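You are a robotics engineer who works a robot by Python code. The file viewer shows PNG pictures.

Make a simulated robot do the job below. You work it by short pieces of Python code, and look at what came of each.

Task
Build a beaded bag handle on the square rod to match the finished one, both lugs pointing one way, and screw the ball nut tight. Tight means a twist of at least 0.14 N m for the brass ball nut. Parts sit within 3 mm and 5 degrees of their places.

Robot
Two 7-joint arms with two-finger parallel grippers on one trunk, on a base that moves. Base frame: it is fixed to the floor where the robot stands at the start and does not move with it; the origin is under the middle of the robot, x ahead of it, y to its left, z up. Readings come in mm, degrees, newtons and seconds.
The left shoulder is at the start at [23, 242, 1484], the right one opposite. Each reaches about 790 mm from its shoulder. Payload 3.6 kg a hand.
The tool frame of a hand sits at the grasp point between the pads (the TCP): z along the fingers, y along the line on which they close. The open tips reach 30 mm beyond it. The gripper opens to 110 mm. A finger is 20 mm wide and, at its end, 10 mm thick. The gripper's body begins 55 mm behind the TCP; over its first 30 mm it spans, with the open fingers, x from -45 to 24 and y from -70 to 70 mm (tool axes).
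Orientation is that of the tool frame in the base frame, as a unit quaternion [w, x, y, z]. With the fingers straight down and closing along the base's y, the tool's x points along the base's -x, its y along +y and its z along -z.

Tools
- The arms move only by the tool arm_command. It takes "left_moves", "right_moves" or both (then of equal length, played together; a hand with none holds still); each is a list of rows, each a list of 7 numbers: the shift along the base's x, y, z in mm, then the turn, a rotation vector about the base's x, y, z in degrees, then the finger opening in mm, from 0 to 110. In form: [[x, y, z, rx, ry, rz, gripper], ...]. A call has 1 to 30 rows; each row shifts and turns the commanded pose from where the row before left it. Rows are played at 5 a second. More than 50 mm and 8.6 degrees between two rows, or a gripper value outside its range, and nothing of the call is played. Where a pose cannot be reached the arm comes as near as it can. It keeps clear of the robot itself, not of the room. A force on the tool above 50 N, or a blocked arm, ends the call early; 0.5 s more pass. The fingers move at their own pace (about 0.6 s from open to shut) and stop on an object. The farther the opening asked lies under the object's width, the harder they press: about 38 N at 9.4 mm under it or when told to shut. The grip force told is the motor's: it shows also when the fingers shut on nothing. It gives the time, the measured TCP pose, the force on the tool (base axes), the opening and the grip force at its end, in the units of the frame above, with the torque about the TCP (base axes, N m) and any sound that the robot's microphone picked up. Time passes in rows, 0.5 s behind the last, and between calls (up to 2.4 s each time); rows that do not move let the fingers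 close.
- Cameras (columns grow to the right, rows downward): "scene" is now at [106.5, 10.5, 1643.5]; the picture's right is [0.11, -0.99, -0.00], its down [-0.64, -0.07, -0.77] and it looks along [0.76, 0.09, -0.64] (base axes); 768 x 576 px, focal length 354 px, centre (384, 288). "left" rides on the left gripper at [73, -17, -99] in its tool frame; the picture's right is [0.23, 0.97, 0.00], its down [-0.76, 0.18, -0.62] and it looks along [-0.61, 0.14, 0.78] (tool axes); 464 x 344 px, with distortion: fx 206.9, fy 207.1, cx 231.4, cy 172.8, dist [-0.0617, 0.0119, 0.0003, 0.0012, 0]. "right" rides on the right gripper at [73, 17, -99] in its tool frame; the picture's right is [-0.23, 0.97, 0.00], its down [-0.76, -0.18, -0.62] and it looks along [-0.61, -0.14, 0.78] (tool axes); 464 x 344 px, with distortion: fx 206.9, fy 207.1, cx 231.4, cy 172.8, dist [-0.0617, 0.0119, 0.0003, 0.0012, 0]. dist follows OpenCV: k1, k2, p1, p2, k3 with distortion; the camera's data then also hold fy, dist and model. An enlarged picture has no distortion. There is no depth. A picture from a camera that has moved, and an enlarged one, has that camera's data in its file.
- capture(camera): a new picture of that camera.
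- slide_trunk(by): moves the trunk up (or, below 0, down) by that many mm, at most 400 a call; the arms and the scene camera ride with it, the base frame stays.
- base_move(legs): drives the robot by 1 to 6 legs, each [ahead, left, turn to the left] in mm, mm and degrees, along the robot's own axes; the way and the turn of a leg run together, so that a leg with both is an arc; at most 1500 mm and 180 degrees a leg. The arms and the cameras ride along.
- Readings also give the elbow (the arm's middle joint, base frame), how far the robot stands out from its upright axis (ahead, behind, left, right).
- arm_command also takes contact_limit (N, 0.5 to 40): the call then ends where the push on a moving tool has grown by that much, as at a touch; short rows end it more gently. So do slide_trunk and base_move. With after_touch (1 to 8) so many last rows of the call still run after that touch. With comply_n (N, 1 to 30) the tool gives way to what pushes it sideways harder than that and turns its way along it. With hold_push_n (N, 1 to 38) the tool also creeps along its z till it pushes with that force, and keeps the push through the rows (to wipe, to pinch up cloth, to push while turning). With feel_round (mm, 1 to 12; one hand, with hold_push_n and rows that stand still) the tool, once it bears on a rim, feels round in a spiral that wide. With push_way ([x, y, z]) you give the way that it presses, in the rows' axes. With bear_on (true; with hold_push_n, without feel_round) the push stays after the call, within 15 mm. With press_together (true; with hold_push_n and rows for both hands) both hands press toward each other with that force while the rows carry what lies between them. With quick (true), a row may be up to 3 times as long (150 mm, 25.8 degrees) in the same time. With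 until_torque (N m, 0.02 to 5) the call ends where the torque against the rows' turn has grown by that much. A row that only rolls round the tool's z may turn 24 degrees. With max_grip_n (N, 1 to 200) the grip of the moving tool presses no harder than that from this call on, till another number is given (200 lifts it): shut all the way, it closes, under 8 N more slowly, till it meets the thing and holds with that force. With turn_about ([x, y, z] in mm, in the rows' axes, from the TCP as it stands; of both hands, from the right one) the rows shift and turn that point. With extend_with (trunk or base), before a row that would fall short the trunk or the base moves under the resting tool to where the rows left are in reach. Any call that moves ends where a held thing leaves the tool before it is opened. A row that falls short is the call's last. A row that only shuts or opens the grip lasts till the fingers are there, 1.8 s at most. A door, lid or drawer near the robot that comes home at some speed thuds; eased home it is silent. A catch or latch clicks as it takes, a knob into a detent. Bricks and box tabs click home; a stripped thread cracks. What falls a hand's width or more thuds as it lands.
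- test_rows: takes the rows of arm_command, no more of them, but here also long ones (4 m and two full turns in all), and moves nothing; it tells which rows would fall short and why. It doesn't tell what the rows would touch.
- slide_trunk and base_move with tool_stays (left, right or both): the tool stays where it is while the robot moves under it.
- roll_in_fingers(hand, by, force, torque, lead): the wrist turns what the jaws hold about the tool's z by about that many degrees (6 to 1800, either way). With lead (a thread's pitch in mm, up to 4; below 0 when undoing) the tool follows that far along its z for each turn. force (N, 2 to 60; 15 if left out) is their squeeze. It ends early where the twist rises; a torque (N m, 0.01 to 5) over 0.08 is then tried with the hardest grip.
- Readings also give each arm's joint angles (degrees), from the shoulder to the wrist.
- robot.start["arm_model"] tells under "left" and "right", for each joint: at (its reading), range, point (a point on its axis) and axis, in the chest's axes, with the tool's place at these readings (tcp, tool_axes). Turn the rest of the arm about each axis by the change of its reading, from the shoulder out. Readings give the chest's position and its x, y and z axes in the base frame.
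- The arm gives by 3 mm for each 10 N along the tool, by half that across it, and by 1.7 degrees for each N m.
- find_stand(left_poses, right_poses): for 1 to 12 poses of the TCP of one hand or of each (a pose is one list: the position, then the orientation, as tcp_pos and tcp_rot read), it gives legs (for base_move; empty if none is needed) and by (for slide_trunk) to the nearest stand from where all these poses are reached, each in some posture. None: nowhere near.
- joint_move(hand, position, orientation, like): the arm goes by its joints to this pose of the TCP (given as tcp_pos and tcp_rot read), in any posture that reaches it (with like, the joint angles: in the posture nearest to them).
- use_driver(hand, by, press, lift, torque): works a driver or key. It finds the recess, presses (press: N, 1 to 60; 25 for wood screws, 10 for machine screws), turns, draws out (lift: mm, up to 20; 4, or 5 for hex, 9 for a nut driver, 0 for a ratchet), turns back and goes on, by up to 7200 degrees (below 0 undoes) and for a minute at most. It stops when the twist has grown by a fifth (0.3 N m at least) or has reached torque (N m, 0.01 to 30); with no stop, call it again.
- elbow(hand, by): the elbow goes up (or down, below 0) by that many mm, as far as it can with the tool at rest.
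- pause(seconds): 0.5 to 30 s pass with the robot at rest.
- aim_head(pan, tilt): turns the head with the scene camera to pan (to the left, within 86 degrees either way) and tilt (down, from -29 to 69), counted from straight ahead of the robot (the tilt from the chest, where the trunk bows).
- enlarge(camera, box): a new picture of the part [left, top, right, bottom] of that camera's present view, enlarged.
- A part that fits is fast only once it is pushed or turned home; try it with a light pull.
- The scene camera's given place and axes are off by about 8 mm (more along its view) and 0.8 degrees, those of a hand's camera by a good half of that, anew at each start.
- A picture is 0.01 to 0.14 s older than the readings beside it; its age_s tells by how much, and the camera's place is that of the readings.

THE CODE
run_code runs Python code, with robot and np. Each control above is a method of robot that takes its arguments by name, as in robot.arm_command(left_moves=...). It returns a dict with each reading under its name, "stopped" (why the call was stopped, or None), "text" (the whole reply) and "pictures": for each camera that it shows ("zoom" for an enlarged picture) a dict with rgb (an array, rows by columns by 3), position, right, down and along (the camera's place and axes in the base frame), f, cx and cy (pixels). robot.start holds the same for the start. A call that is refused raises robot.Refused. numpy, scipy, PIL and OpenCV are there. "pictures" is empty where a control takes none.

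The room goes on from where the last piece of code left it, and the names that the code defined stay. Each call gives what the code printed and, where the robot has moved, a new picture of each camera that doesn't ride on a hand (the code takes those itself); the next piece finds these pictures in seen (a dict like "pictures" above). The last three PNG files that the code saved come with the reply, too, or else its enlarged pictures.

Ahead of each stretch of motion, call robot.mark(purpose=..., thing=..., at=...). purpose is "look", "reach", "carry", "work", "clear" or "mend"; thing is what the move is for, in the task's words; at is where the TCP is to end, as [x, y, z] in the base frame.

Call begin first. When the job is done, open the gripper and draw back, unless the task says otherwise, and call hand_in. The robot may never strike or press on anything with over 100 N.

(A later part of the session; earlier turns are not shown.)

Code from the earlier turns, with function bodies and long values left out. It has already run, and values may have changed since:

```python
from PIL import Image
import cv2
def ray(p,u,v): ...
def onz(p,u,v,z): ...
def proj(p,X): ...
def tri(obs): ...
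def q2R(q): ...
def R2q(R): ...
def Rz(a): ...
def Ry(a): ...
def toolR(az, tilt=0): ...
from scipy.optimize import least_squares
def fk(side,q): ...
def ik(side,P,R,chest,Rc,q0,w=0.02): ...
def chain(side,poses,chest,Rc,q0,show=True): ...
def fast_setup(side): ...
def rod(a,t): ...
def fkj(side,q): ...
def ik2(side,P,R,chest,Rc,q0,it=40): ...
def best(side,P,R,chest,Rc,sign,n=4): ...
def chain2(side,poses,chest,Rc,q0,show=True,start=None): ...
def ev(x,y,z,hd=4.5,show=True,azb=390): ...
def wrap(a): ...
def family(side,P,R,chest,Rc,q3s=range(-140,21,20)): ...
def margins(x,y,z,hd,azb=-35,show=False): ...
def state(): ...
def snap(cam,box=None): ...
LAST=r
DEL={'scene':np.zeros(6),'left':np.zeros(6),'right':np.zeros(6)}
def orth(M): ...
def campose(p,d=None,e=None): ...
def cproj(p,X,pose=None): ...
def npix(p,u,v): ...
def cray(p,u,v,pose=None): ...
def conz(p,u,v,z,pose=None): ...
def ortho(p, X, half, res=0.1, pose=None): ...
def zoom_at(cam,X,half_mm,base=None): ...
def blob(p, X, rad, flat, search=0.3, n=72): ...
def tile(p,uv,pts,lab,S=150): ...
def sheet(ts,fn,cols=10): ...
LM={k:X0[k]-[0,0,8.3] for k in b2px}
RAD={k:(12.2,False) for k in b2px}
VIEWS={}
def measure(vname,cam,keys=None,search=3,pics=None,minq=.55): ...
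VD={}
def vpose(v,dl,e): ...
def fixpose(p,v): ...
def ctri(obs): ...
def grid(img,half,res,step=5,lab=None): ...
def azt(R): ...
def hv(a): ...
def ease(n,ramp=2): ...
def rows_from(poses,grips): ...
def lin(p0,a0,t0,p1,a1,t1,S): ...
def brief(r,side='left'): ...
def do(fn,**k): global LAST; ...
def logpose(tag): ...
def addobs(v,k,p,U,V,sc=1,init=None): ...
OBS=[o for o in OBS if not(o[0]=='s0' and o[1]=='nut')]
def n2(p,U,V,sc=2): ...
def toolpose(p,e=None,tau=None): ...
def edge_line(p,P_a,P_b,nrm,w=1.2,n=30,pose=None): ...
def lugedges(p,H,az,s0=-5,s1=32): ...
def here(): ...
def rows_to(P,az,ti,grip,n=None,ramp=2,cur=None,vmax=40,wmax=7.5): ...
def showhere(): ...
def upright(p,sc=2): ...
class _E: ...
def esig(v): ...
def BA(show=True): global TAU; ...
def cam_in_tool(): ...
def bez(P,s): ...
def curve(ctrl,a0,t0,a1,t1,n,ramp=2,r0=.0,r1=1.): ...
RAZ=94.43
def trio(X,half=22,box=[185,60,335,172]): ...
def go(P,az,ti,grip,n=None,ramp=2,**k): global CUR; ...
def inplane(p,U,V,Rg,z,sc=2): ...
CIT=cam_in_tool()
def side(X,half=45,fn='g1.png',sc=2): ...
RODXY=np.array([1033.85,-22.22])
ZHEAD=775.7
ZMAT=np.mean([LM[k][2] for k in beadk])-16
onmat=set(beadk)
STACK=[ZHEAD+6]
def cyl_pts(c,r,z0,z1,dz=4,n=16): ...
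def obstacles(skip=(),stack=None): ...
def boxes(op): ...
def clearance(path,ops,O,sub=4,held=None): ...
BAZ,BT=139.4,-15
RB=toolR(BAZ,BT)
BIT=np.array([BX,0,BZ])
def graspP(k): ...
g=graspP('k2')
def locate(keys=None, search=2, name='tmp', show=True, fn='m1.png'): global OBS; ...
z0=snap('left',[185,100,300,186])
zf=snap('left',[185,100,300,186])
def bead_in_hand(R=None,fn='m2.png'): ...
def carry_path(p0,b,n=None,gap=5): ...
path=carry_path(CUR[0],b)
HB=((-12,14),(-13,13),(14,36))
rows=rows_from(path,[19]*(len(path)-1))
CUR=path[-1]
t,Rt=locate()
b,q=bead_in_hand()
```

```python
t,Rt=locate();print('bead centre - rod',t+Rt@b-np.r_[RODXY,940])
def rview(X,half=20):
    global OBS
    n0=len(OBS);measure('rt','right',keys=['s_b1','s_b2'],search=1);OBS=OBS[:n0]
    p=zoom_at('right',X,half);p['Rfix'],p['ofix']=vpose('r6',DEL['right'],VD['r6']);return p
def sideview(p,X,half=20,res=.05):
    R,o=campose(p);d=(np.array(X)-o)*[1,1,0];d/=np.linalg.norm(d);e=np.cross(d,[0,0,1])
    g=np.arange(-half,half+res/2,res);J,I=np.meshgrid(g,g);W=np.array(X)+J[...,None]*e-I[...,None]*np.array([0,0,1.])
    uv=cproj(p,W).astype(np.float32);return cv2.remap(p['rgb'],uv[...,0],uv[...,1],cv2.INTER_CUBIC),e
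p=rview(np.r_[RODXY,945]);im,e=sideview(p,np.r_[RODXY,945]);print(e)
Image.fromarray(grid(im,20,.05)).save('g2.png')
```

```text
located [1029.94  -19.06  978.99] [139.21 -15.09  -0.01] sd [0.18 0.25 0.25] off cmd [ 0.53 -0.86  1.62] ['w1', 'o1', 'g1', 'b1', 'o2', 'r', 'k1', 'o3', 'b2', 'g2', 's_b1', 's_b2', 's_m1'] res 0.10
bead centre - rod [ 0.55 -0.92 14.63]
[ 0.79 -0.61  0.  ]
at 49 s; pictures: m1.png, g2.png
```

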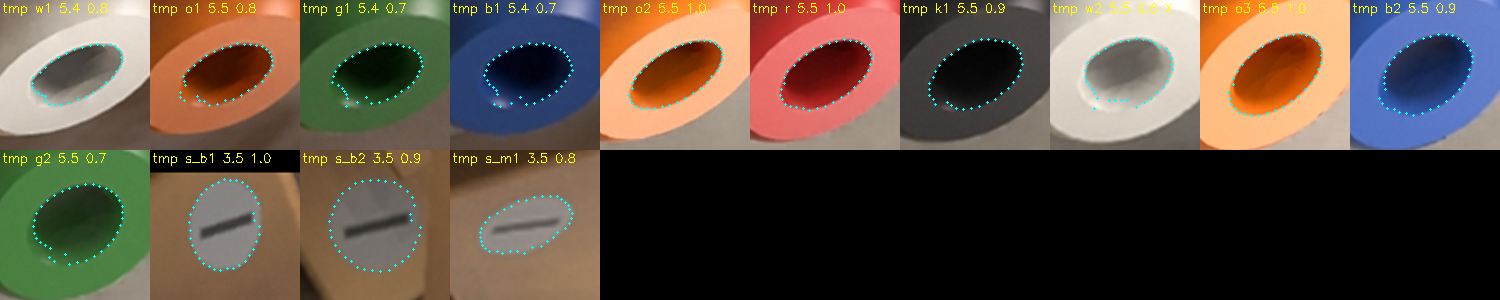

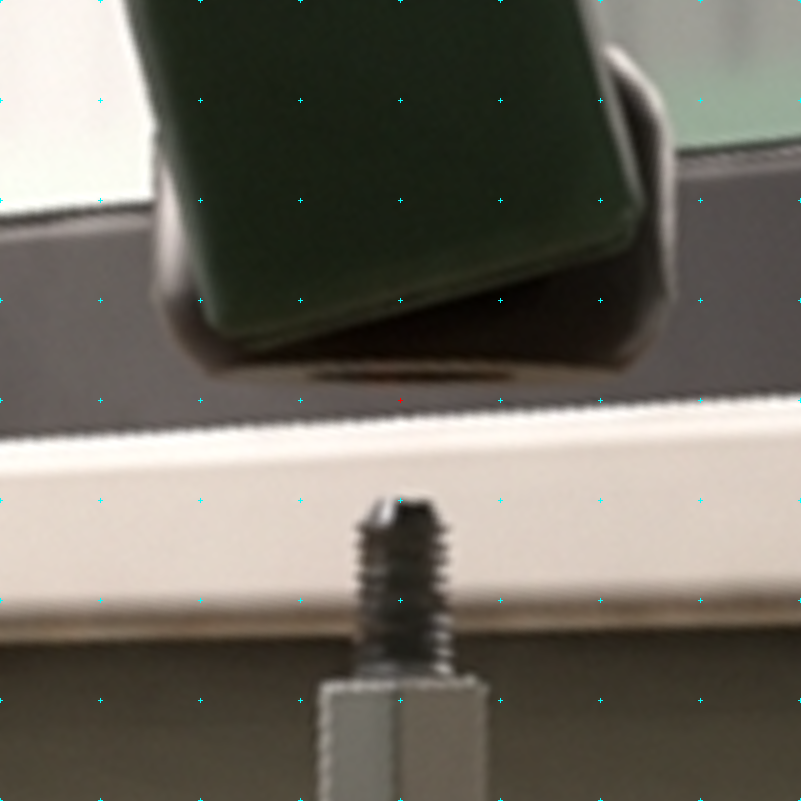

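```python
def lower_rows(dxy,dz,grip):
    steps=[3,4,4,4];rest=dz-15
    n=int(np.ceil(max(rest-6,0)/5));steps+=[(rest-6)/n]*n if n else [];steps+=[4,2] if rest>=6 else [rest]
    rows=[[0,0,-s,0,0,0,grip] for s in steps];rows[0][:2]=[float(dxy[0]),float(dxy[1])];return rows
rows=lower_rows([-.45,.45],90,19)
r=do(robot.arm_command,left_moves=rows,contact_limit=3)
CUR=(CUR[0]+np.sum(rows,0)[:3],RB)
t,Rt=locate();b2_,q=bead_in_hand();print('bead centre - rod',t+Rt@b2_-np.r_[RODXY,940])
side([1034,-20,860],90,'g1.png');
```

```text
t 53.6 stop None | tcp [1030.6, -20.3, 890.5] az/tilt/roll [139.14 -15.09  -0.02] F [-0.3, -0.5, 0.2] M [0.01, 0.0, 0.0] w 24.7 gf 22.4 q [71.1, 9.0, -95.0, 103.3, 79.6, -95.6, 89.4]
   ["left joints allow a turn about the tool's z of: [260.0, -100.0]"]
   located [1029.77  -18.09  888.26] [139.15 -15.16  -0.03] sd [0.12 0.13 0.18] off cmd [ 0.81 -0.34  0.89] ['w1', 'o1', 'g1', 'b1', 'o2', 'r', 'k1', 'w2', 'o3', 'b2', 'g2', 's_ch2', 's_b1', 's_b2'] res 0.21
   bead in tool [ 0.56 -0.2  25.08] hole r 5.58 q 0.58 rim r 10.46 q 0.74 rim-hole [ 0.04 -0.02  0.  ]
bead centre - rod [  0.33   0.04 -76.09]
at 54 s; pictures: scene, m1.png, m2.png, g1.png
```

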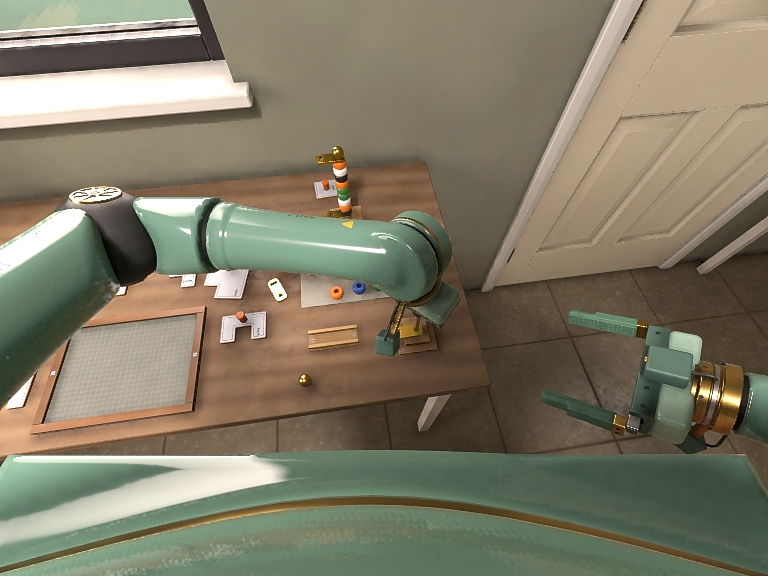

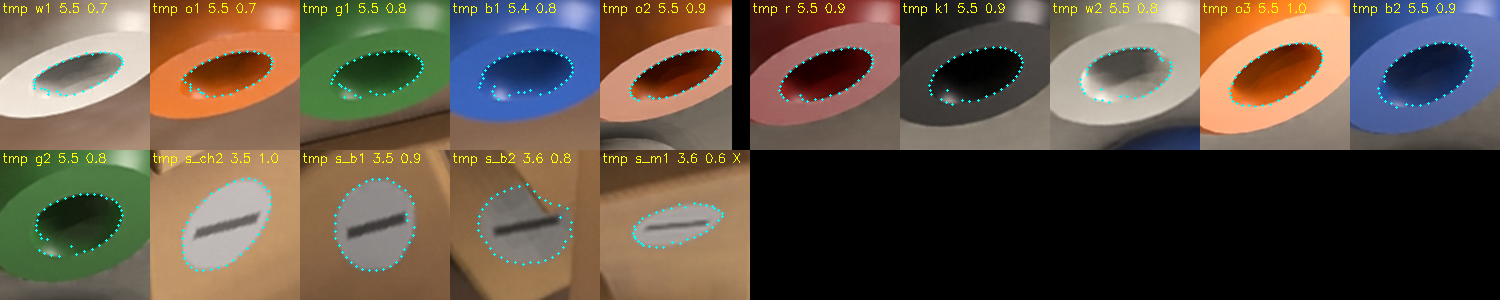

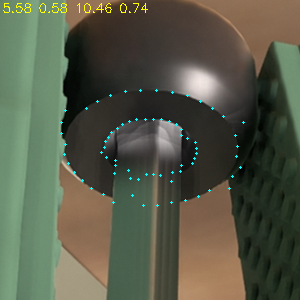

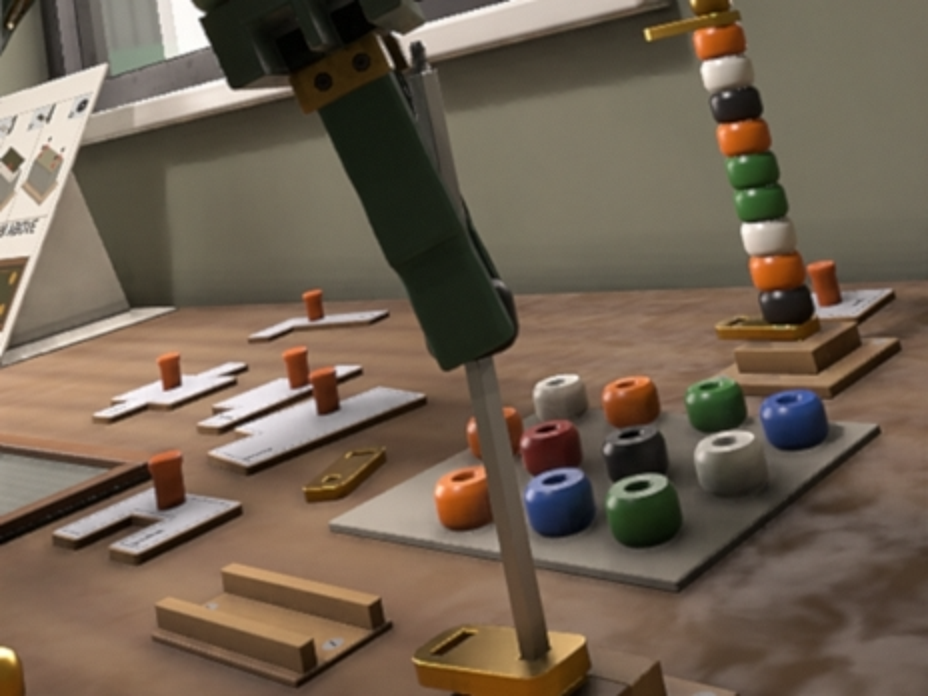

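```python
def spline_path(way,n,R0=None,ramp=2,ramp_end=3):
    # smooth path through control points (B-spline), slow at both ends
    from scipy.interpolate import BSpline
    way=np.array(way,float);k=min(3,len(way)-1);kn=np.r_[[0]*k,np.linspace(0,1,len(way)-k+1),[1]*k];sp=BSpline(kn,way,k)
    ss=np.linspace(0,1,400);pts=sp(ss);L=np.r_[0,np.cumsum(np.linalg.norm(np.diff(pts,axis=0),axis=1))];L/=L[-1]
    w=np.minimum(np.minimum(((np.arange(n)+1)/(ramp+1)),((n-np.arange(n))/(ramp_end+1))**1.3),1.);S=np.r_[0,np.cumsum(w)/w.sum()]
    return [sp(np.interp(s,L,ss)) for s in S],S
def reach_path(p0,g,up=0,n=None):
    way=[p0]+([p0+[0,0,up]] if up else [])+[p0+28*hv(BAZ)+[0,0,up+12],p0+40*hv(BAZ-30)+[0,0,up+18]+(g-p0)*[.15,.15,0],g+[0,0,75]+(p0-g)*[.08,.08,0],g+[0,0,40],g]
    L=sum(np.linalg.norm(np.diff(np.array(way),axis=0),axis=1));n=n or int(L/42)+4
    pts,S=spline_path(way,n);return [(p,RB) for p in pts]
def grab(k,up=0,label='',run=True):
    global CUR
    g=graspP(k);path=reach_path(CUR[0],g,up);n=len(path)-1
    cl=clearance([(p+OFFROD*(1-i/n),R) for i,(p,R) in enumerate(path)],35,obstacles(skip=[k]));print('clear',cl,np.round(np.linalg.norm(np.diff([p[0] for p in path],axis=0),axis=1)))
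    rows=rows_from(path,[35]*n)+[[0,0,0,0,0,0,35],[0,0,0,0,0,0,19]];tr=robot.test_rows(left_moves=rows)['text'];print(tr)
    if not run: return
    assert 'every row' in tr and min([v[0] for v in cl.values()]+[99])>3
    robot.mark(purpose='reach',thing=label,at=g.tolist())
    r=do(robot.arm_command,left_moves=rows);CUR=(g,RB);onmat.discard(k);return r
OFFROD=np.array([.7,-.5,1.0])
robot.mark(purpose='clear',thing='bead 1, black',at=CUR[0].tolist())
r=do(robot.arm_command,left_moves=[[0,0,0,0,0,0,35]]);STACK[0]+=16
side([1034,-20,860],90,'g1.png')
grab('o3',run=False)
```

```text
t 54.2 stop None | tcp [1030.7, -20.6, 890.1] az/tilt/roll [139.15 -14.95   0.05] F [-0.2, 0.7, -0.7] M [-0.01, -0.01, -0.02] w 35.0 gf 0.0 q [71.0, 9.0, -95.0, 103.1, 79.6, -95.5, 89.3]
   ["left joints allow a turn about the tool's z of: [260.0, -100.0]"]
clear {'rod': (7.6, 2, 1), 'b2': (10.2, 9, 1), 'r': (12.2, 10, 0)} [11. 22. 34. 34. 34. 34. 34. 24. 14.  6.]
every row is in reach
at 54 s; pictures: scene, g1.png
```

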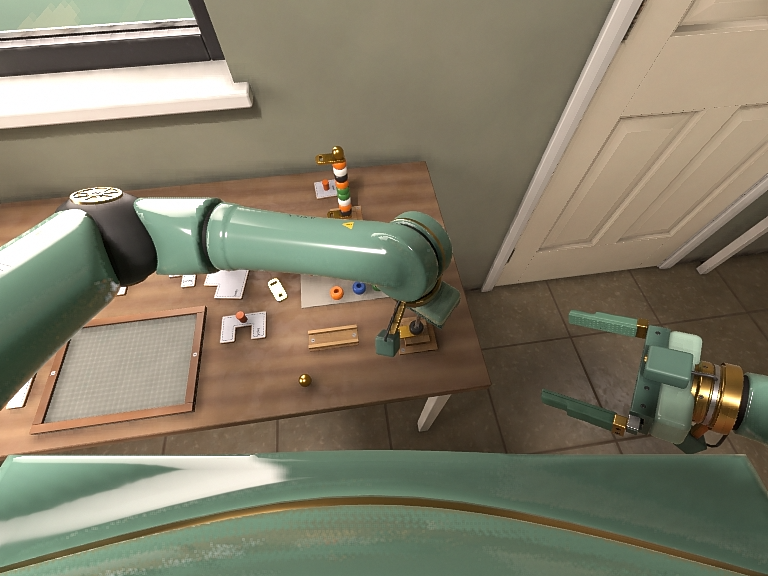

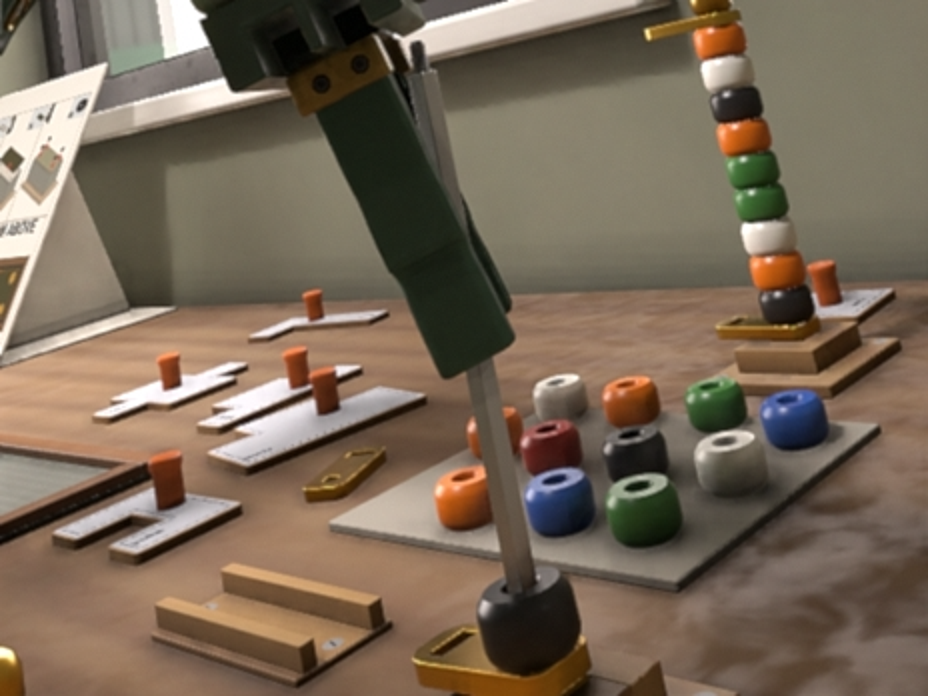

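```python
def lagged(path,tau=.16,extra=3):
    P=np.array([p[0] for p in path]+[path[-1][0]]*extra);Rs=[p[1] for p in path]+[path[-1][1]]*extra;x=P[0].copy();out=[(x.copy(),Rs[0])]
    for i in range(len(P)-1):
        for s in range(1,11):
            x+=(P[i]+(P[i+1]-P[i])*s/10-x)*(1-np.exp(-.02/tau))
            if s%5==0: out.append((x.copy(),Rs[i+1]))
    return out
def reach_path(p0,g,up=0,n=None):
    way=[p0]+([p0+[0,0,up]] if up else [])+[p0+32*hv(BAZ)+[0,0,up+14],p0+46*hv(BAZ-25)+[0,0,up+20]+(g-p0)*[.12,.12,0],g+[0,0,80]+(p0-g)*[.03,.03,0],g+[0,0,48],g+[0,0,24],g]
    L=sum(np.linalg.norm(np.diff(np.array(way),axis=0),axis=1));n=n or int(L/40)+4
    pts,S=spline_path(way,n);return [(p,RB) for p in pts]
def grab(k,up=0,label='',run=True):
    global CUR
    g=graspP(k);path=reach_path(CUR[0],g,up);n=len(path)-1
    tp=[(p+OFFROD*(1-i/n),R) for i,(p,R) in enumerate(path)];O=obstacles()
    cl=clearance(tp,35,O);cl2=clearance(lagged(tp),35,O,sub=2);print('clear',cl,'lagged',cl2,np.round(np.linalg.norm(np.diff([p[0] for p in path],axis=0),axis=1)))
    rows=rows_from(path,[35]*n)+[[0,0,0,0,0,0,35],[0,0,0,0,0,0,19]];tr=robot.test_rows(left_moves=rows)['text'];print(tr)
    if not run: return
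    assert 'every row' in tr and min([v[0] for v in list(cl.values())+list(cl2.values())]+[99])>2.8
    robot.mark(purpose='reach',thing=label,at=g.tolist())
    r=do(robot.arm_command,left_moves=rows);CUR=(g,RB);onmat.discard(k);return r
r=grab('o3',label='bead 2, orange')
t,Rt=locate();b,q=bead_in_hand()
Image.fromarray(snap('left',[170,90,320,202])['rgb']).resize((928,696),Image.BICUBIC).save('g1.png')
```

```text
clear {'o3': (4.5, 10, 1), 'rod': (7.6, 1, 4), 'b2': (10.2, 10, 1), 'r': (12.2, 10, 0)} lagged {'o3': (4.0, 21, 0), 'rod': (6.5, 1, 4), 'b2': (10.3, 22, 1), 'r': (12.3, 23, 0)} [11. 21. 31. 32. 32. 32. 32. 31. 22. 13.  5.]
every row is in reach
t 57.4 stop None | tcp [1125.9, 122.2, 796.3] az/tilt/roll [139.15 -14.95   0.05] F [1.1, 0.2, 0.0] M [0.03, 0.03, -0.02] w 24.5 gf 19.9 q [62.2, 28.8, -91.4, 92.1, 70.1, -72.5, 54.7]
   ["left joints allow a turn about the tool's z of: [250.0, -150.0]"]
   located [1123.47  124.87  794.82] [139.18 -15.07  -0.02] sd [0.11 0.09 0.11] off cmd [0.74 0.09 0.64] ['o2', 'g2', 's_ch2', 's_b2'] res 0.03
   bead in tool [ 1.64 -0.33 24.79] hole r 5.55 q 0.94 rim r 10.39 q 0.82 rim-hole [-0.01  0.05  0.  ]
at 57 s; pictures: scene, m1.png, m2.png, g1.png
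```

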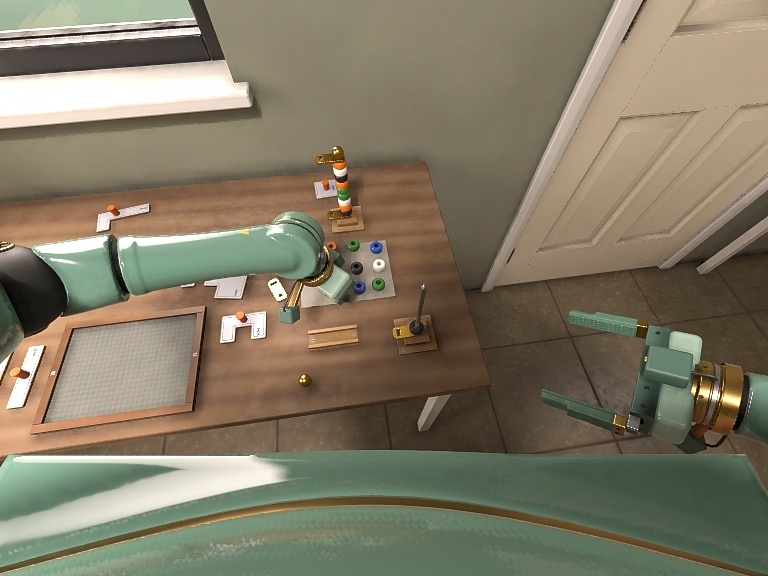

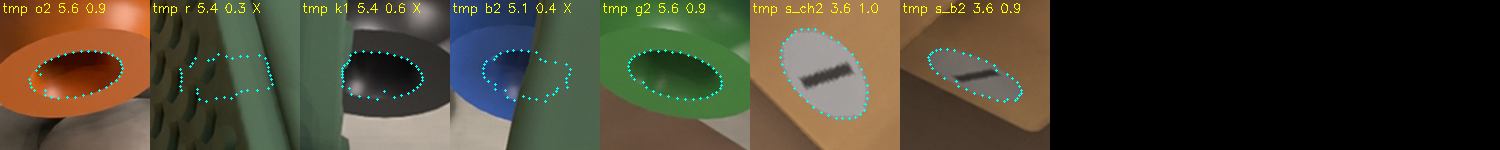

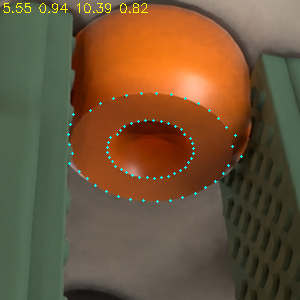

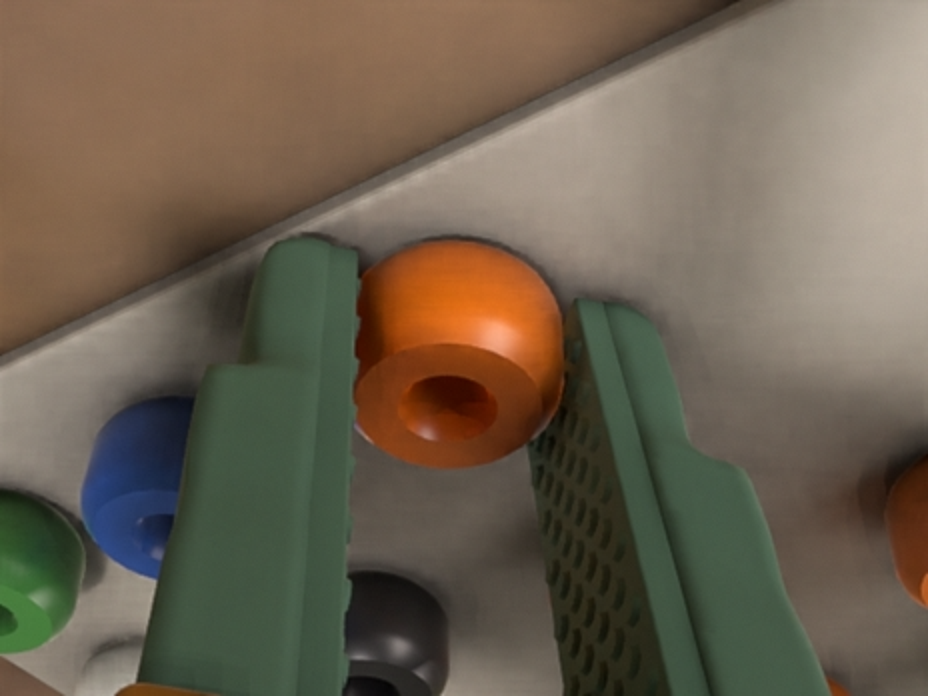

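```python
def bead_in_hand(dz,R=None,fn='m2.png'):
    # dz: height of the bead's centre relative to the TCP
    R=RB if R is None else R
    p=snap('left',[197,122,280,184]);p['Rfix'],p['ofix']=R@CIT[0],R@CIT[1]
    X=R@BIT;X[2]=dz+8;uv,r_,q,pts,c=blob(p,X,5.5,True,search=2.5);Xh=conz(p,*uv,X[2])
    uv2,r2,q2,pts2,c2=blob(p,Xh,10.4,True,search=.5)
    sheet([tile(p,uv,np.vstack([pts,pts2]),f'{r_:.2f} {q:.2f} {r2:.2f} {q2:.2f}',300)],fn,1)
    b=R.T@(Xh-[0,0,8]);print('   bead in tool',b,'hole r %.2f q %.2f'%(r_,q),'rim r %.2f q %.2f'%(r2,q2),'rim-hole',conz(p,*uv2,X[2])-Xh);return b,max(q,q2)
def carry(label,t):
    global CUR,BH,DZ
    DZ=ZMAT+8-t[2];BH,q=bead_in_hand(DZ);assert q>.6 and np.abs(BH-BIT).max()<2.5 and 23<LAST['left_grip_width']<27
    p0=CUR[0];p1=np.r_[RODXY,940+5+8]-RB@BH-OFFROD;d=(p0-p1)*[1,1,0];D=np.linalg.norm(d);d/=D
    way=[p0,p0+[0,0,35],p0+[0,0,110]-d*D*.08,p1+d*D*.42+[0,0,22],p1+d*8+[0,0,24],p1]
    L=sum(np.linalg.norm(np.diff(np.array(way),axis=0),axis=1));pts,S=spline_path(way,int(L/42)+4);path=[(p,RB) for p in pts];n=len(path)-1
    O=obstacles();cl=clearance(path[:-2],25,O,held=HB);cl2=clearance(lagged(path)[:-10],25,O,sub=2,held=HB);print('clear',cl,'lagged',cl2,np.round(np.linalg.norm(np.diff(pts,axis=0),axis=1)))
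    rows=rows_from(path,[19]*n);tr=robot.test_rows(left_moves=rows)['text'];assert 'every row' in tr,tr
    assert min([v[0] for v in list(cl.values())+list(cl2.values())]+[99])>3
    robot.mark(purpose='carry',thing=label,at=(np.r_[RODXY,max(863,STACK[0]+9)]-RB@BH).tolist())
    r=do(robot.arm_command,left_moves=rows);CUR=path[-1];assert r['stopped'] is None
    t,Rt=locate();b,q=bead_in_hand(DZ);off=t+Rt@b-np.r_[RODXY,940];print('bead centre - rod tip',off,'shift in fingers',b-BH)
    p=rview(np.r_[RODXY,945]);im,e=sideview(p,np.r_[RODXY,945],res=.08);Image.fromarray(grid(im,20,.08)).save('g2.png')
    return off,b-BH
def thread(off,label):
    global CUR
    zc=max(863.5,STACK[0]+8+1.2);dz=940+off[2]-zc-.4
    rows=lower_rows(-.7*off[:2],dz,19);r=do(robot.arm_command,left_moves=rows,contact_limit=3)
    if r['stopped'] is not None: return False
    CUR=(CUR[0]+np.sum(rows,0)[:3],RB)
    robot.mark(purpose='clear',thing=label,at=CUR[0].tolist())
    r=do(robot.arm_command,left_moves=[[0,0,0,0,0,0,35]]);STACK[0]+=16
    side([1034,-20,855],100,'g1.png');return True
off,sh=carry('bead 2, orange',t)
if np.abs(off[:2]).max()<1.5 and np.abs(sh).max()<.4: print(thread(off,'bead 2, orange'))
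```

```text
bead in tool [ 1.12 -0.15 25.59] hole r 5.58 q 0.93 rim r 10.47 q 0.79 rim-hole [-0.03  0.02  0.  ]
clear {'b2': (10.6, 1, 1), 'r': (14.8, 1, 0), 'rod': (16.1, 9, 9)} lagged {'b2': (10.6, 3, 1), 'r': (14.8, 1, 0), 'rod': (22.5, 18, 1)} [12. 25. 37. 37. 37. 37. 37. 37. 25. 15.  6.]
t 60.0 stop None | tcp [1030.2, -19.9, 979.7] az/tilt/roll [139.15 -14.95   0.05] F [-0.3, 0.1, -0.4] M [0.0, -0.01, -0.02] w 24.5 gf 20.5 q [84.9, 8.9, -92.7, 109.7, 95.3, -100.1, 96.0]
   ["left joints allow a turn about the tool's z of: [270.0, -70.0]"]
   located [1029.7   -19.04  978.55] [139.19 -15.08   0.04] sd [0.2  0.26 0.26] off cmd [ 0.66 -1.03  1.54] ['w1', 'o1', 'g1', 'o2', 'r', 'k1', 'b2', 'g2', 's_b1', 's_b2', 's_m1'] res 0.06
   bead in tool [ 1.09 -0.14 25.6 ] hole r 5.57 q 0.90 rim r 10.46 q 0.86 rim-hole [-0.03  0.05  0.  ]
bead centre - rod tip [ 0.01 -0.57 13.55] shift in fingers [-0.03  0.01  0.01]
t 64.3 stop None | tcp [1029.8, -18.5, 890.4] az/tilt/roll [139.15 -14.95   0.05] F [0.7, -0.3, -0.5] M [0.02, 0.03, 0.02] w 24.5 gf 20.1 q [73.9, 8.8, -97.8, 103.3, 80.3, -92.6, 90.0]
   ["left joints allow a turn about the tool's z of: [260.0, -80.0]"]
t 64.9 stop None | tcp [1030.5, -20.2, 889.0] az/tilt/roll [139.15 -14.84   0.01] F [-0.4, -0.6, -0.2] M [0.02, 0.0, -0.03] w 34.9 gf 0.1 q [73.8, 8.8, -97.8, 103.2, 80.2, -92.6, 90.0]
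   ["left joints allow a turn about the tool's z of: [260.0, -80.0]"]
True
at 65 s; pictures: scene, m2.png, g2.png, g1.png
```

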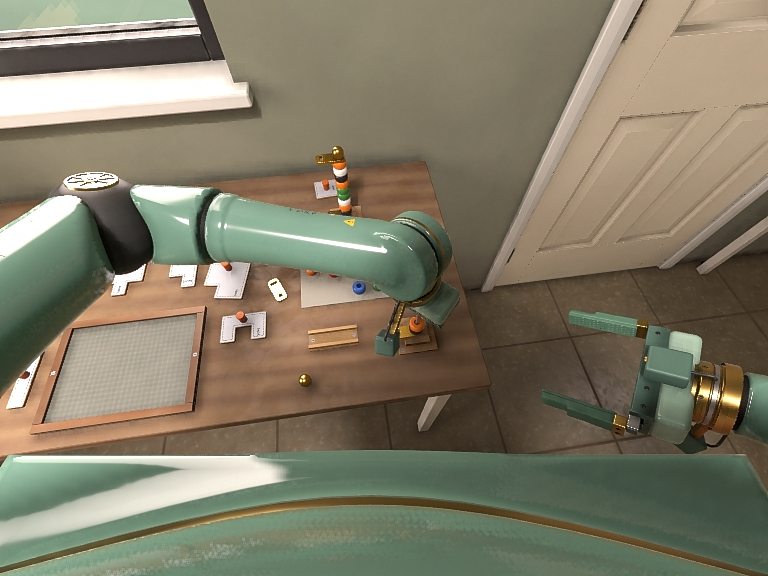

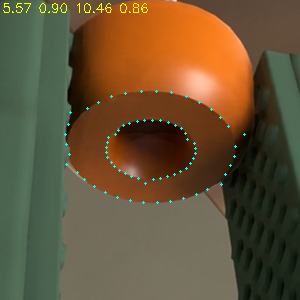

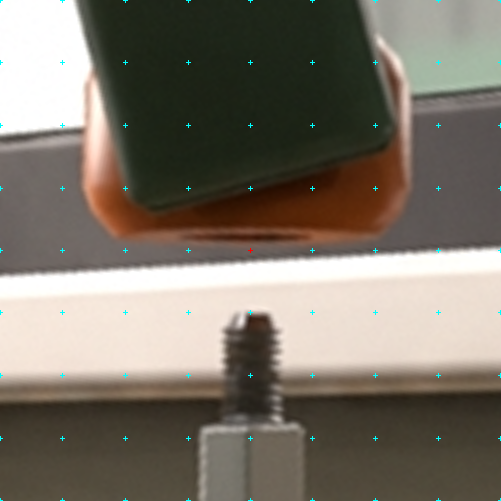

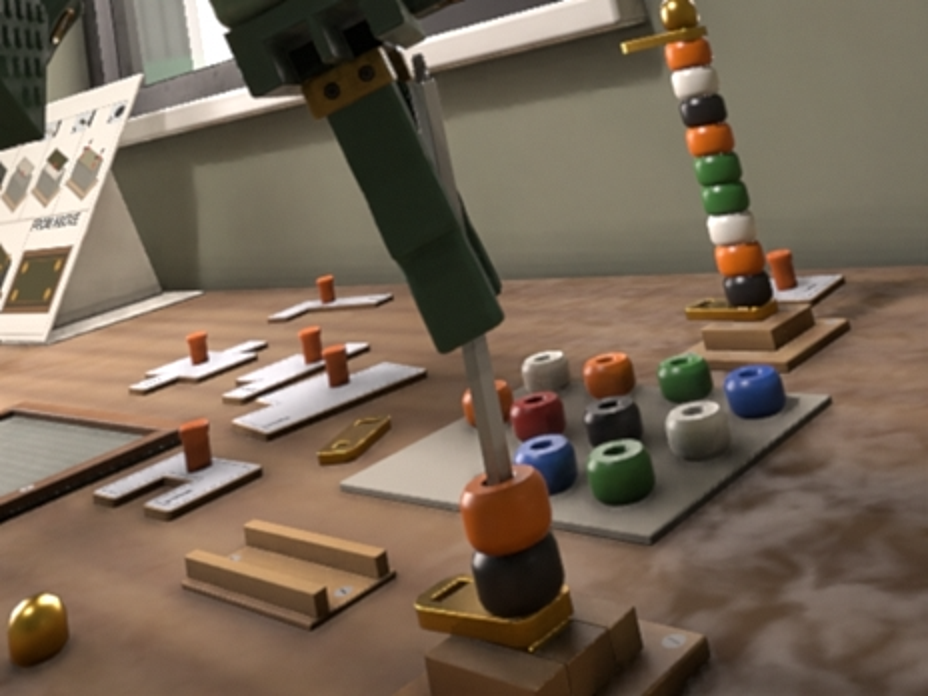

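```python
OFFMAT=np.array([.6,.1,.5]);OFFROD=np.array([.25,-.65,1.2]);BIAS=np.array([.43,-.34,0])
def graspP(k): return np.r_[LM[k][:2],ZMAT+8]-RB@BIT-OFFMAT
def cycle(k,label,up=0):
    r=grab(k,up=up,label=label);assert r['stopped'] is None
    t,Rt=locate()
    if np.abs(t-CUR[0]-OFFMAT).max()>1.5: print('large offset at the mat');return
    off,sh=carry(label,t);off=off-BIAS
    if np.abs(off[:2]).max()<1.5 and np.abs(sh).max()<.4: print('threaded',thread(off,label))
cycle('w2','bead 3, white')
```

```text
clear {'w2': (4.0, 10, 0), 'rod': (5.3, 3, 1), 'k1': (7.7, 11, 2), 'b1': (8.8, 10, 0), 'g2': (10.6, 11, 3)} lagged {'rod': (1.4, 7, 1), 'w2': (3.6, 21, 0), 'k1': (7.8, 28, 2), 'b1': (8.9, 23, 0), 'g2': (10.7, 28, 3)} [11. 21. 32. 33. 33. 33. 33. 32. 23. 13.  5.]
every row is in reach
Traceback (most recent call last):
  File "code49", line 10, in <module>
    cycle('w2','bead 3, white')
    ~~~~~^^^^^^^^^^^^^^^^^^^^^^
  File "code49", line 5, in cycle
    r=grab(k,up=up,label=label);assert r['stopped'] is None
  File "code47", line 20, in grab
    assert 'every row' in tr and min([v[0] for v in list(cl.values())+list(cl2.values())]+[99])>2.8
           ^^^^^^^^^^^^^^^^^^^^^^^^^^^^^^^^^^^^^^^^^^^^^^^^^^^^^^^^^^^^^^^^^^^^^^^^^^^^^^^^^^^^^^^^
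AssertionError
at 65 s; pictures: scene
```

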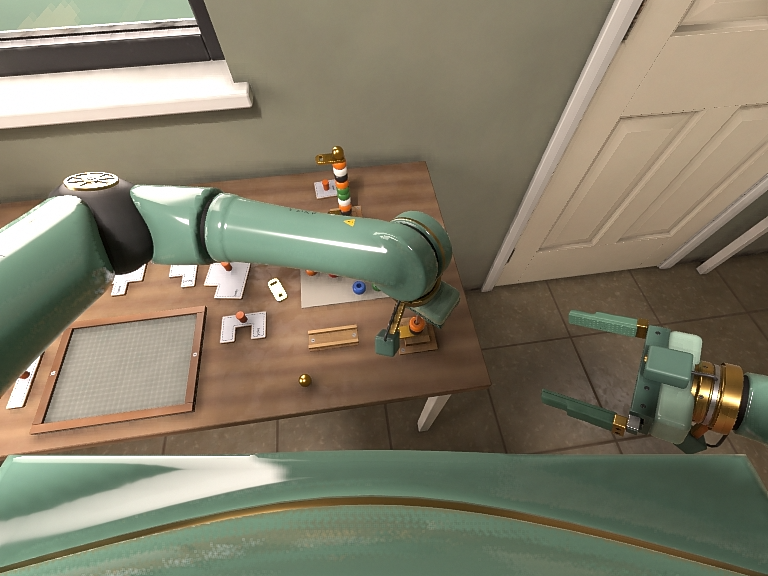

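```python
def reach_path(p0,g,up=0,ex=32):
    way=[p0]+([p0+[0,0,up]] if up else [])+[p0+ex*hv(BAZ)+[0,0,up+14],p0+(ex+14)*hv(BAZ-22)+[0,0,up+20]+(g-p0)*[.12,.12,0],g+[0,0,80]+(p0-g)*[.03,.03,0],g+[0,0,48],g+[0,0,24],g]
    L=sum(np.linalg.norm(np.diff(np.array(way),axis=0),axis=1));n=int(L/40)+4
    pts,S=spline_path(way,n);return [(p,RB) for p in pts]
def grab(k,up=0,label='',run=True):
    global CUR
    g=graspP(k);O=obstacles()
    for ex in(32,38,44,50,58,66):
        path=reach_path(CUR[0],g,up,ex);n=len(path)-1
        tp=[(p+OFFROD*(1-i/n)+OFFMAT*i/n,R) for i,(p,R) in enumerate(path)]
        cl=clearance(tp,35,O);cl2=clearance(lagged(tp),35,O,sub=2)
        if min(cl.get('rod',[99])[0],cl2.get('rod',[99])[0])>6: break
    print(ex,'clear',cl,'lagged',cl2,np.round(np.linalg.norm(np.diff([p[0] for p in path],axis=0),axis=1)))
    rows=rows_from(path,[35]*n)+[[0,0,0,0,0,0,35],[0,0,0,0,0,0,19]];tr=robot.test_rows(left_moves=rows)['text'];print(tr)
    if not run: return
    assert 'every row' in tr and min([v[0] for v in list(cl.values())+list(cl2.values())]+[99])>2.8
    robot.mark(purpose='reach',thing=label,at=g.tolist())
    r=do(robot.arm_command,left_moves=rows);CUR=(g,RB);onmat.discard(k);return r
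cycle('w2','bead 3, white')
```

```text
44 clear {'w2': (4.4, 11, 0), 'rod': (7.6, 1, 4), 'k1': (8.3, 12, 2), 'b1': (8.4, 11, 0), 'g2': (11.2, 12, 3)} lagged {'w2': (4.1, 23, 0), 'rod': (6.7, 1, 4), 'k1': (8.4, 30, 2), 'b1': (8.5, 25, 0), 'g2': (11.3, 30, 3)} [10. 21. 27. 31. 31. 31. 31. 31. 30. 21. 13.  5.]
every row is in reach
t 68.3 stop None | tcp [1181.8, 37.3, 795.9] az/tilt/roll [139.15 -14.84   0.01] F [0.0, 0.1, 0.4] M [0.04, 0.0, -0.01] w 24.5 gf 21.2 q [65.7, 9.6, -90.5, 66.2, 76.5, -70.4, 45.9]
   ["left joints allow a turn about the tool's z of: [220.0, -130.0]"]
   located [1180.99   38.45  794.64] [139.16 -14.98   0.04] sd [0.12 0.07 0.16] off cmd [ 0.7  -0.05  0.96] ['o1', 'g1', 'r', 'k1', 'b2', 'g2', 's_m1'] res 0.15
   bead in tool [ 0.93 -0.19 25.45] hole r 5.59 q 0.92 rim r 10.49 q 0.69 rim-hole [0.01 0.   0.  ]
clear {'k1': (10.3, 1, 0), 'b1': (10.3, 1, 0), 'g2': (12.1, 1, 9), 'rod': (13.7, 9, 9)} lagged {'k1': (8.8, 1, 2), 'b1': (10.3, 2, 0), 'g2': (11.2, 1, 3), 'rod': (18.3, 18, 9)} [12. 24. 36. 36. 36. 36. 36. 36. 24. 14.  6.]
t 70.9 stop None | tcp [1030.2, -18.8, 980.7] az/tilt/roll [139.44 -14.97   0.27] F [-0.1, 0.3, -0.2] M [0.0, -0.03, 0.04] w 24.5 gf 20.5 q [86.7, 8.9, -94.5, 109.9, 95.3, -97.8, 96.0]
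   ["left joints allow a turn about the tool's z of: [270.0, -70.0]"]
   located [1029.78  -17.58  977.85] [139.32 -15.11   0.16] sd [0.2  0.24 0.26] off cmd [0.37 0.14 1.23] ['w1', 'o1', 'g1', 'b1', 'o2', 'r', 'k1', 'b2', 'g2', 's_b1', 's_b2', 's_m1'] res 0.09
   bead in tool [ 0.89 -0.19 25.46] hole r 5.57 q 0.89 rim r 10.49 q 0.82 rim-hole [-0.01 -0.02  0.  ]
bead centre - rod tip [ 0.23  0.78 13.04] shift in fingers [-0.04  0.    0.01]
t 75.2 stop None | tcp [1031.4, -21.2, 889.2] az/tilt/roll [139.42 -15.01   0.16] F [-0.2, 0.1, -0.7] M [0.02, 0.02, 0.01] w 24.5 gf 21.6 q [75.7, 8.2, -99.6, 102.9, 80.6, -90.6, 90.4]
   ["left joints allow a turn about the tool's z of: [260.0, -80.0]"]
t 75.8 stop None | tcp [1030.3, -20.2, 888.4] az/tilt/roll [139.42 -15.01   0.16] F [0.5, -0.2, 1.0] M [-0.04, -0.02, 0.02] w 34.6 gf 0.0 q [75.6, 8.2, -99.7, 102.9, 80.5, -90.7, 90.6]
   ["left joints allow a turn about the tool's z of: [260.0, -80.0]"]
threaded True
at 76 s; pictures: scene, m2.png, g2.png, g1.png
```

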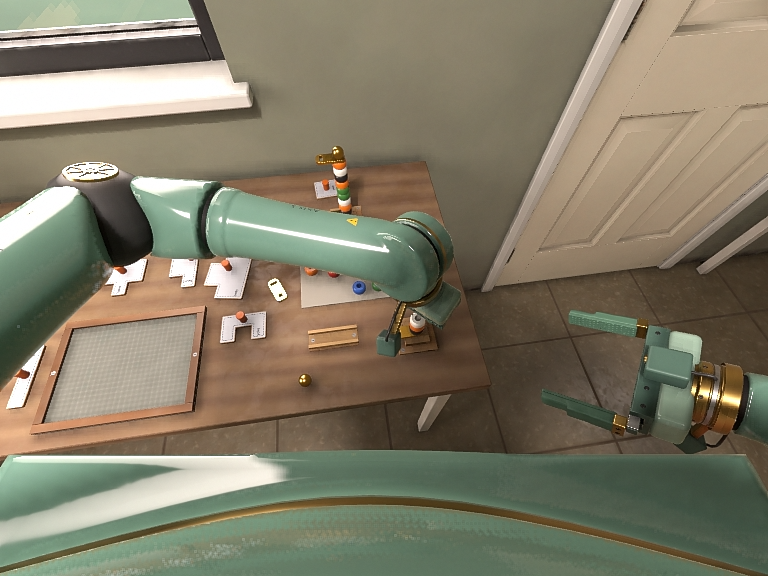

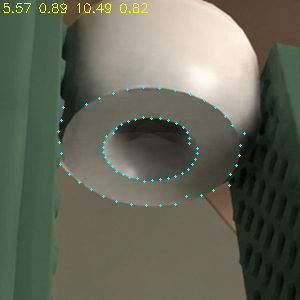

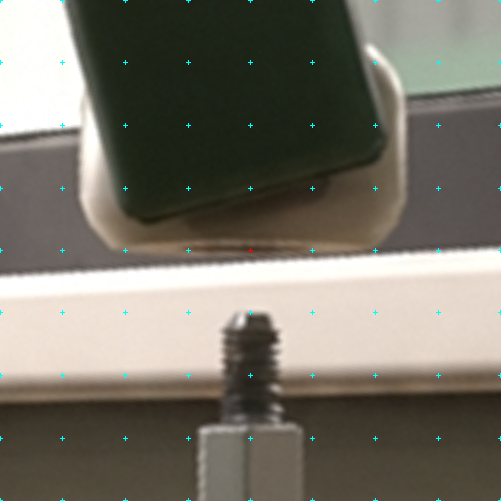

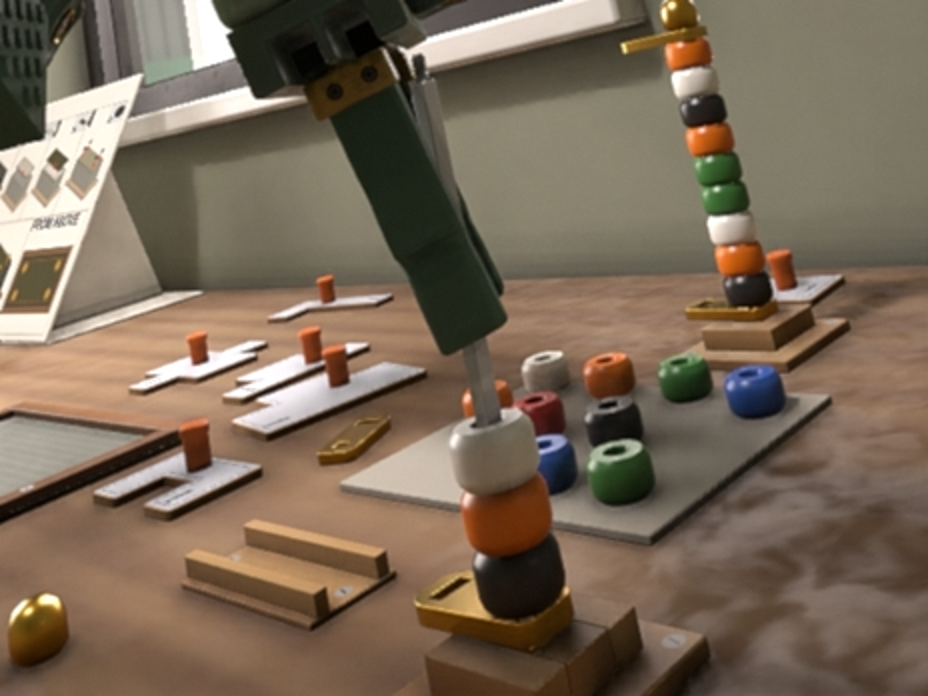

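```python
cycle('g2','bead 4, green')
```

```text
38 clear {'b2': (4.1, 10, 0), 'g2': (4.4, 9, 0), 'rod': (7.7, 1, 4), 'k1': (15.9, 10, 2)} lagged {'g2': (4.0, 19, 0), 'b2': (4.2, 26, 0), 'rod': (6.6, 1, 4), 'k1': (16.0, 26, 2)} [11. 22. 30. 33. 33. 33. 32. 23. 14.  6.]
every row is in reach
t 78.7 stop None | tcp [1137.2, 41.1, 797.4] az/tilt/roll [139.42 -14.9    0.12] F [0.5, 0.5, 0.4] M [-0.04, 0.0, -0.02] w 24.7 gf 23.2 q [66.8, 13.9, -96.5, 79.2, 73.4, -71.1, 58.0]
   ["left joints allow a turn about the tool's z of: [230.0, -120.0]"]
   located [1135.81   42.32  794.71] [139.3  -14.95   0.05] sd [0.1  0.1  0.08] off cmd [ 0.2  -0.51  1.03] ['o1', 'r', 'k1', 'b2', 's_b2'] res 0.07
   bead in tool [ 0.58 -0.1  25.62] hole r 5.58 q 0.89 rim r 10.51 q 0.76 rim-hole [-0.02  0.01  0.  ]
clear {'b2': (4.9, 1, 0), 'rod': (15.0, 8, 9), 'k1': (21.7, 1, 2)} lagged {'b2': (4.3, 1, 0), 'rod': (15.9, 16, 1), 'k1': (20.4, 1, 2)} [12. 25. 37. 37. 37. 37. 37. 25. 15.  6.]
t 81.0 stop None | tcp [1030.3, -19.3, 978.5] az/tilt/roll [139.42 -14.9    0.12] F [-0.1, 0.9, 0.5] M [-0.03, 0.02, -0.01] w 24.7 gf 23.1 q [87.8, 8.8, -95.6, 109.8, 95.4, -96.3, 95.8]
   ["left joints allow a turn about the tool's z of: [270.0, -70.0]"]
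   located [1030.3   -17.38  979.04] [139.35 -14.98   0.11] sd [0.22 0.28 0.36] off cmd [1.24 0.16 2.34] ['w1', 'o1', 'g1', 'b1', 'o2', 'r', 'k1', 'b2', 's_b1', 's_m1'] res 0.08
   bead in tool [ 0.56 -0.12 25.63] hole r 5.59 q 0.92 rim r 10.50 q 0.82 rim-hole [0.01 0.01 0.  ]
bead centre - rod tip [ 1.02  0.83 14.14] shift in fingers [-0.02 -0.01  0.  ]
t 85.5 stop None | tcp [1031.3, -20.6, 890.6] az/tilt/roll [139.42 -14.9    0.12] F [0.3, 0.5, 0.1] M [0.02, 0.01, -0.02] w 24.7 gf 23.6 q [76.8, 8.1, -100.8, 103.0, 80.8, -89.3, 90.7]
   ["left joints allow a turn about the tool's z of: [260.0, -80.0]"]
t 86.2 stop None | tcp [1031.0, -21.0, 890.5] az/tilt/roll [139.42 -14.9    0.12] F [-0.6, 0.9, -0.1] M [0.05, -0.02, -0.01] w 34.7 gf 0.1 q [76.8, 8.0, -100.9, 102.9, 80.8, -89.3, 90.8]
   ["left joints allow a turn about the tool's z of: [260.0, -80.0]"]
threaded True
at 86 s; pictures: scene, m2.png, g2.png, g1.png
```

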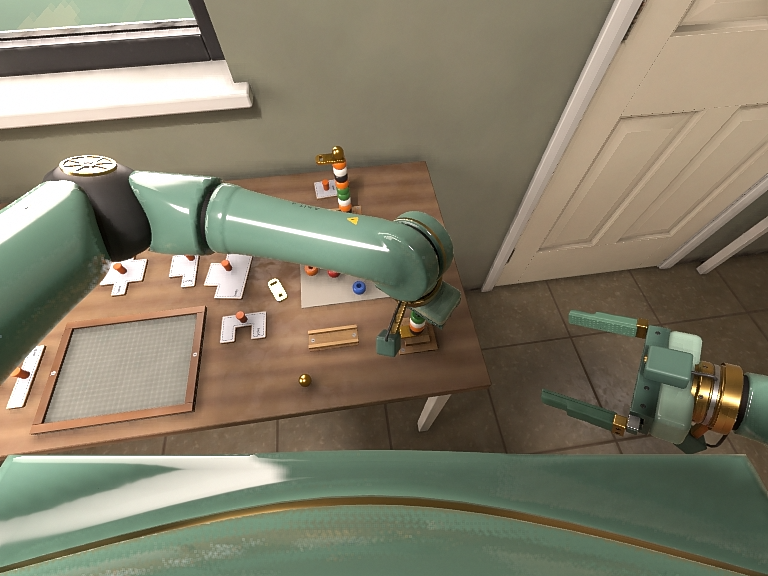

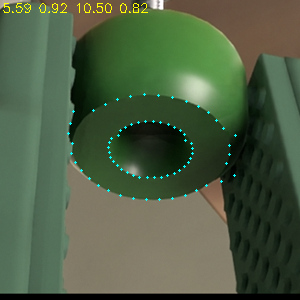

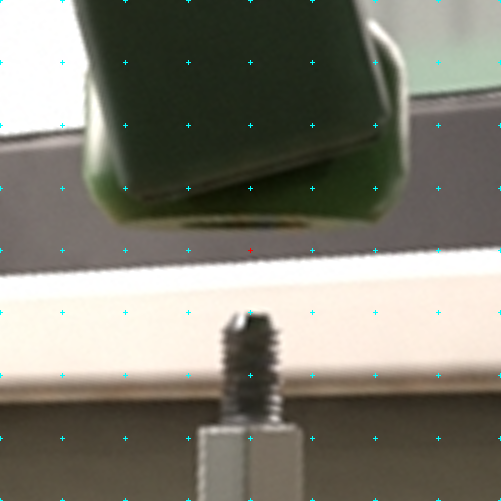

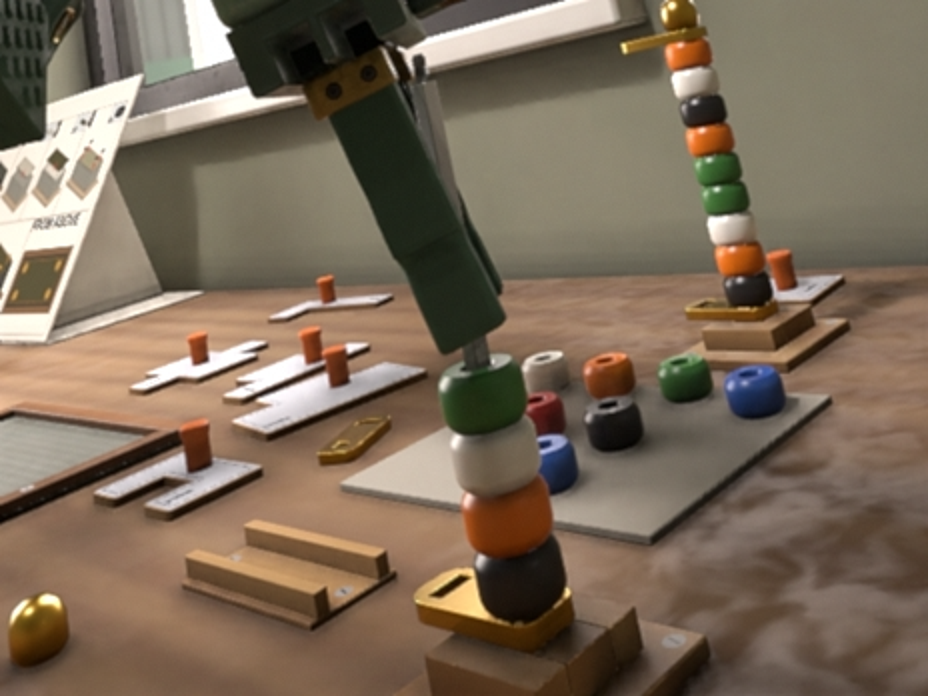

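```python
p=rview(np.r_[RODXY,815],55);im,e=sideview(p,np.r_[RODXY,815],50,.125);Image.fromarray(grid(im,50,.125)).save('g3.png')
r=grab('g1',label='bead 5, green');t,Rt=locate()
def lugyaw(z,fn='o1.png',v=None):
    global OBS
    n0=len(OBS);measure('st','scene',keys=['s_b1','s_b2','s_ch1','s_ch2'],search=1,minq=.6);ob=OBS[n0:];OBS=OBS[:n0]
    def f(e):
        R,o=vpose('st',DEL['scene'],e);out=[]
        for _,k,m in ob:
            c=(LM[k]-o)@R;out+=list((c[:2]/c[2]-m)*c[2]/.1)
        return np.r_[out,e/np.array([.3,.3,.3,.04,.04,.04])]
    VD['st']=least_squares(f,np.zeros(6),loss='soft_l1').x
    X=np.r_[RODXY,z];p=fixpose(zoom_at('scene',X+[0,15,0],35),'st');Image.fromarray(grid(ortho(p,X+[0,15,0],35,.1),35,.1)).save(fn)
    E=lugedges(p,X,RAZ,15,33);print('lug edges (offset, angle, share)',E);return p
p=lugyaw(ZHEAD+6)
```

```text
66 clear {'g1': (4.5, 14, 0), 'b1': (5.4, 13, 1), 'rod': (6.6, 1, 4), 'model': (7.3, 14, 8), 'o1': (9.1, 14, 2), 'stack': (13.0, 1, 0), 'k1': (15.6, 14, 3)} lagged {'g1': (3.9, 27, 0), 'b1': (5.4, 28, 1), 'rod': (5.7, 1, 4), 'model': (7.5, 34, 8), 'o1': (9.2, 34, 2), 'stack': (12.2, 1, 0), 'k1': (15.7, 34, 3)} [11. 22. 31. 33. 33. 33. 33. 33. 33. 33. 31. 23. 13.  5.]
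every row is in reach
t 90.0 stop None | tcp [1238.6, 89.1, 796.4] az/tilt/roll [139.29 -14.83  -0.01] F [0.0, -0.2, 0.4] M [-0.02, -0.01, 0.0] w 24.7 gf 23.1 q [68.7, 10.9, -91.0, 54.4, 85.0, -64.6, 29.6]
   ["left joints allow a turn about the tool's z of: [200.0, -140.0]"]
   located [1236.14   90.07  795.11] [139.31 -14.89   0.09] sd [0.1  0.08 0.11] off cmd [0.85 0.5  1.43] ['w1', 'o1', 'b1', 'k1', 's_m1'] res 0.11
lug edges (offset, angle, share) [[-0.05, 0.14, 1.0], [-0.07, 0.72, 0.97]]
at 90 s; pictures: scene, g3.png, m1.png, o1.png
```

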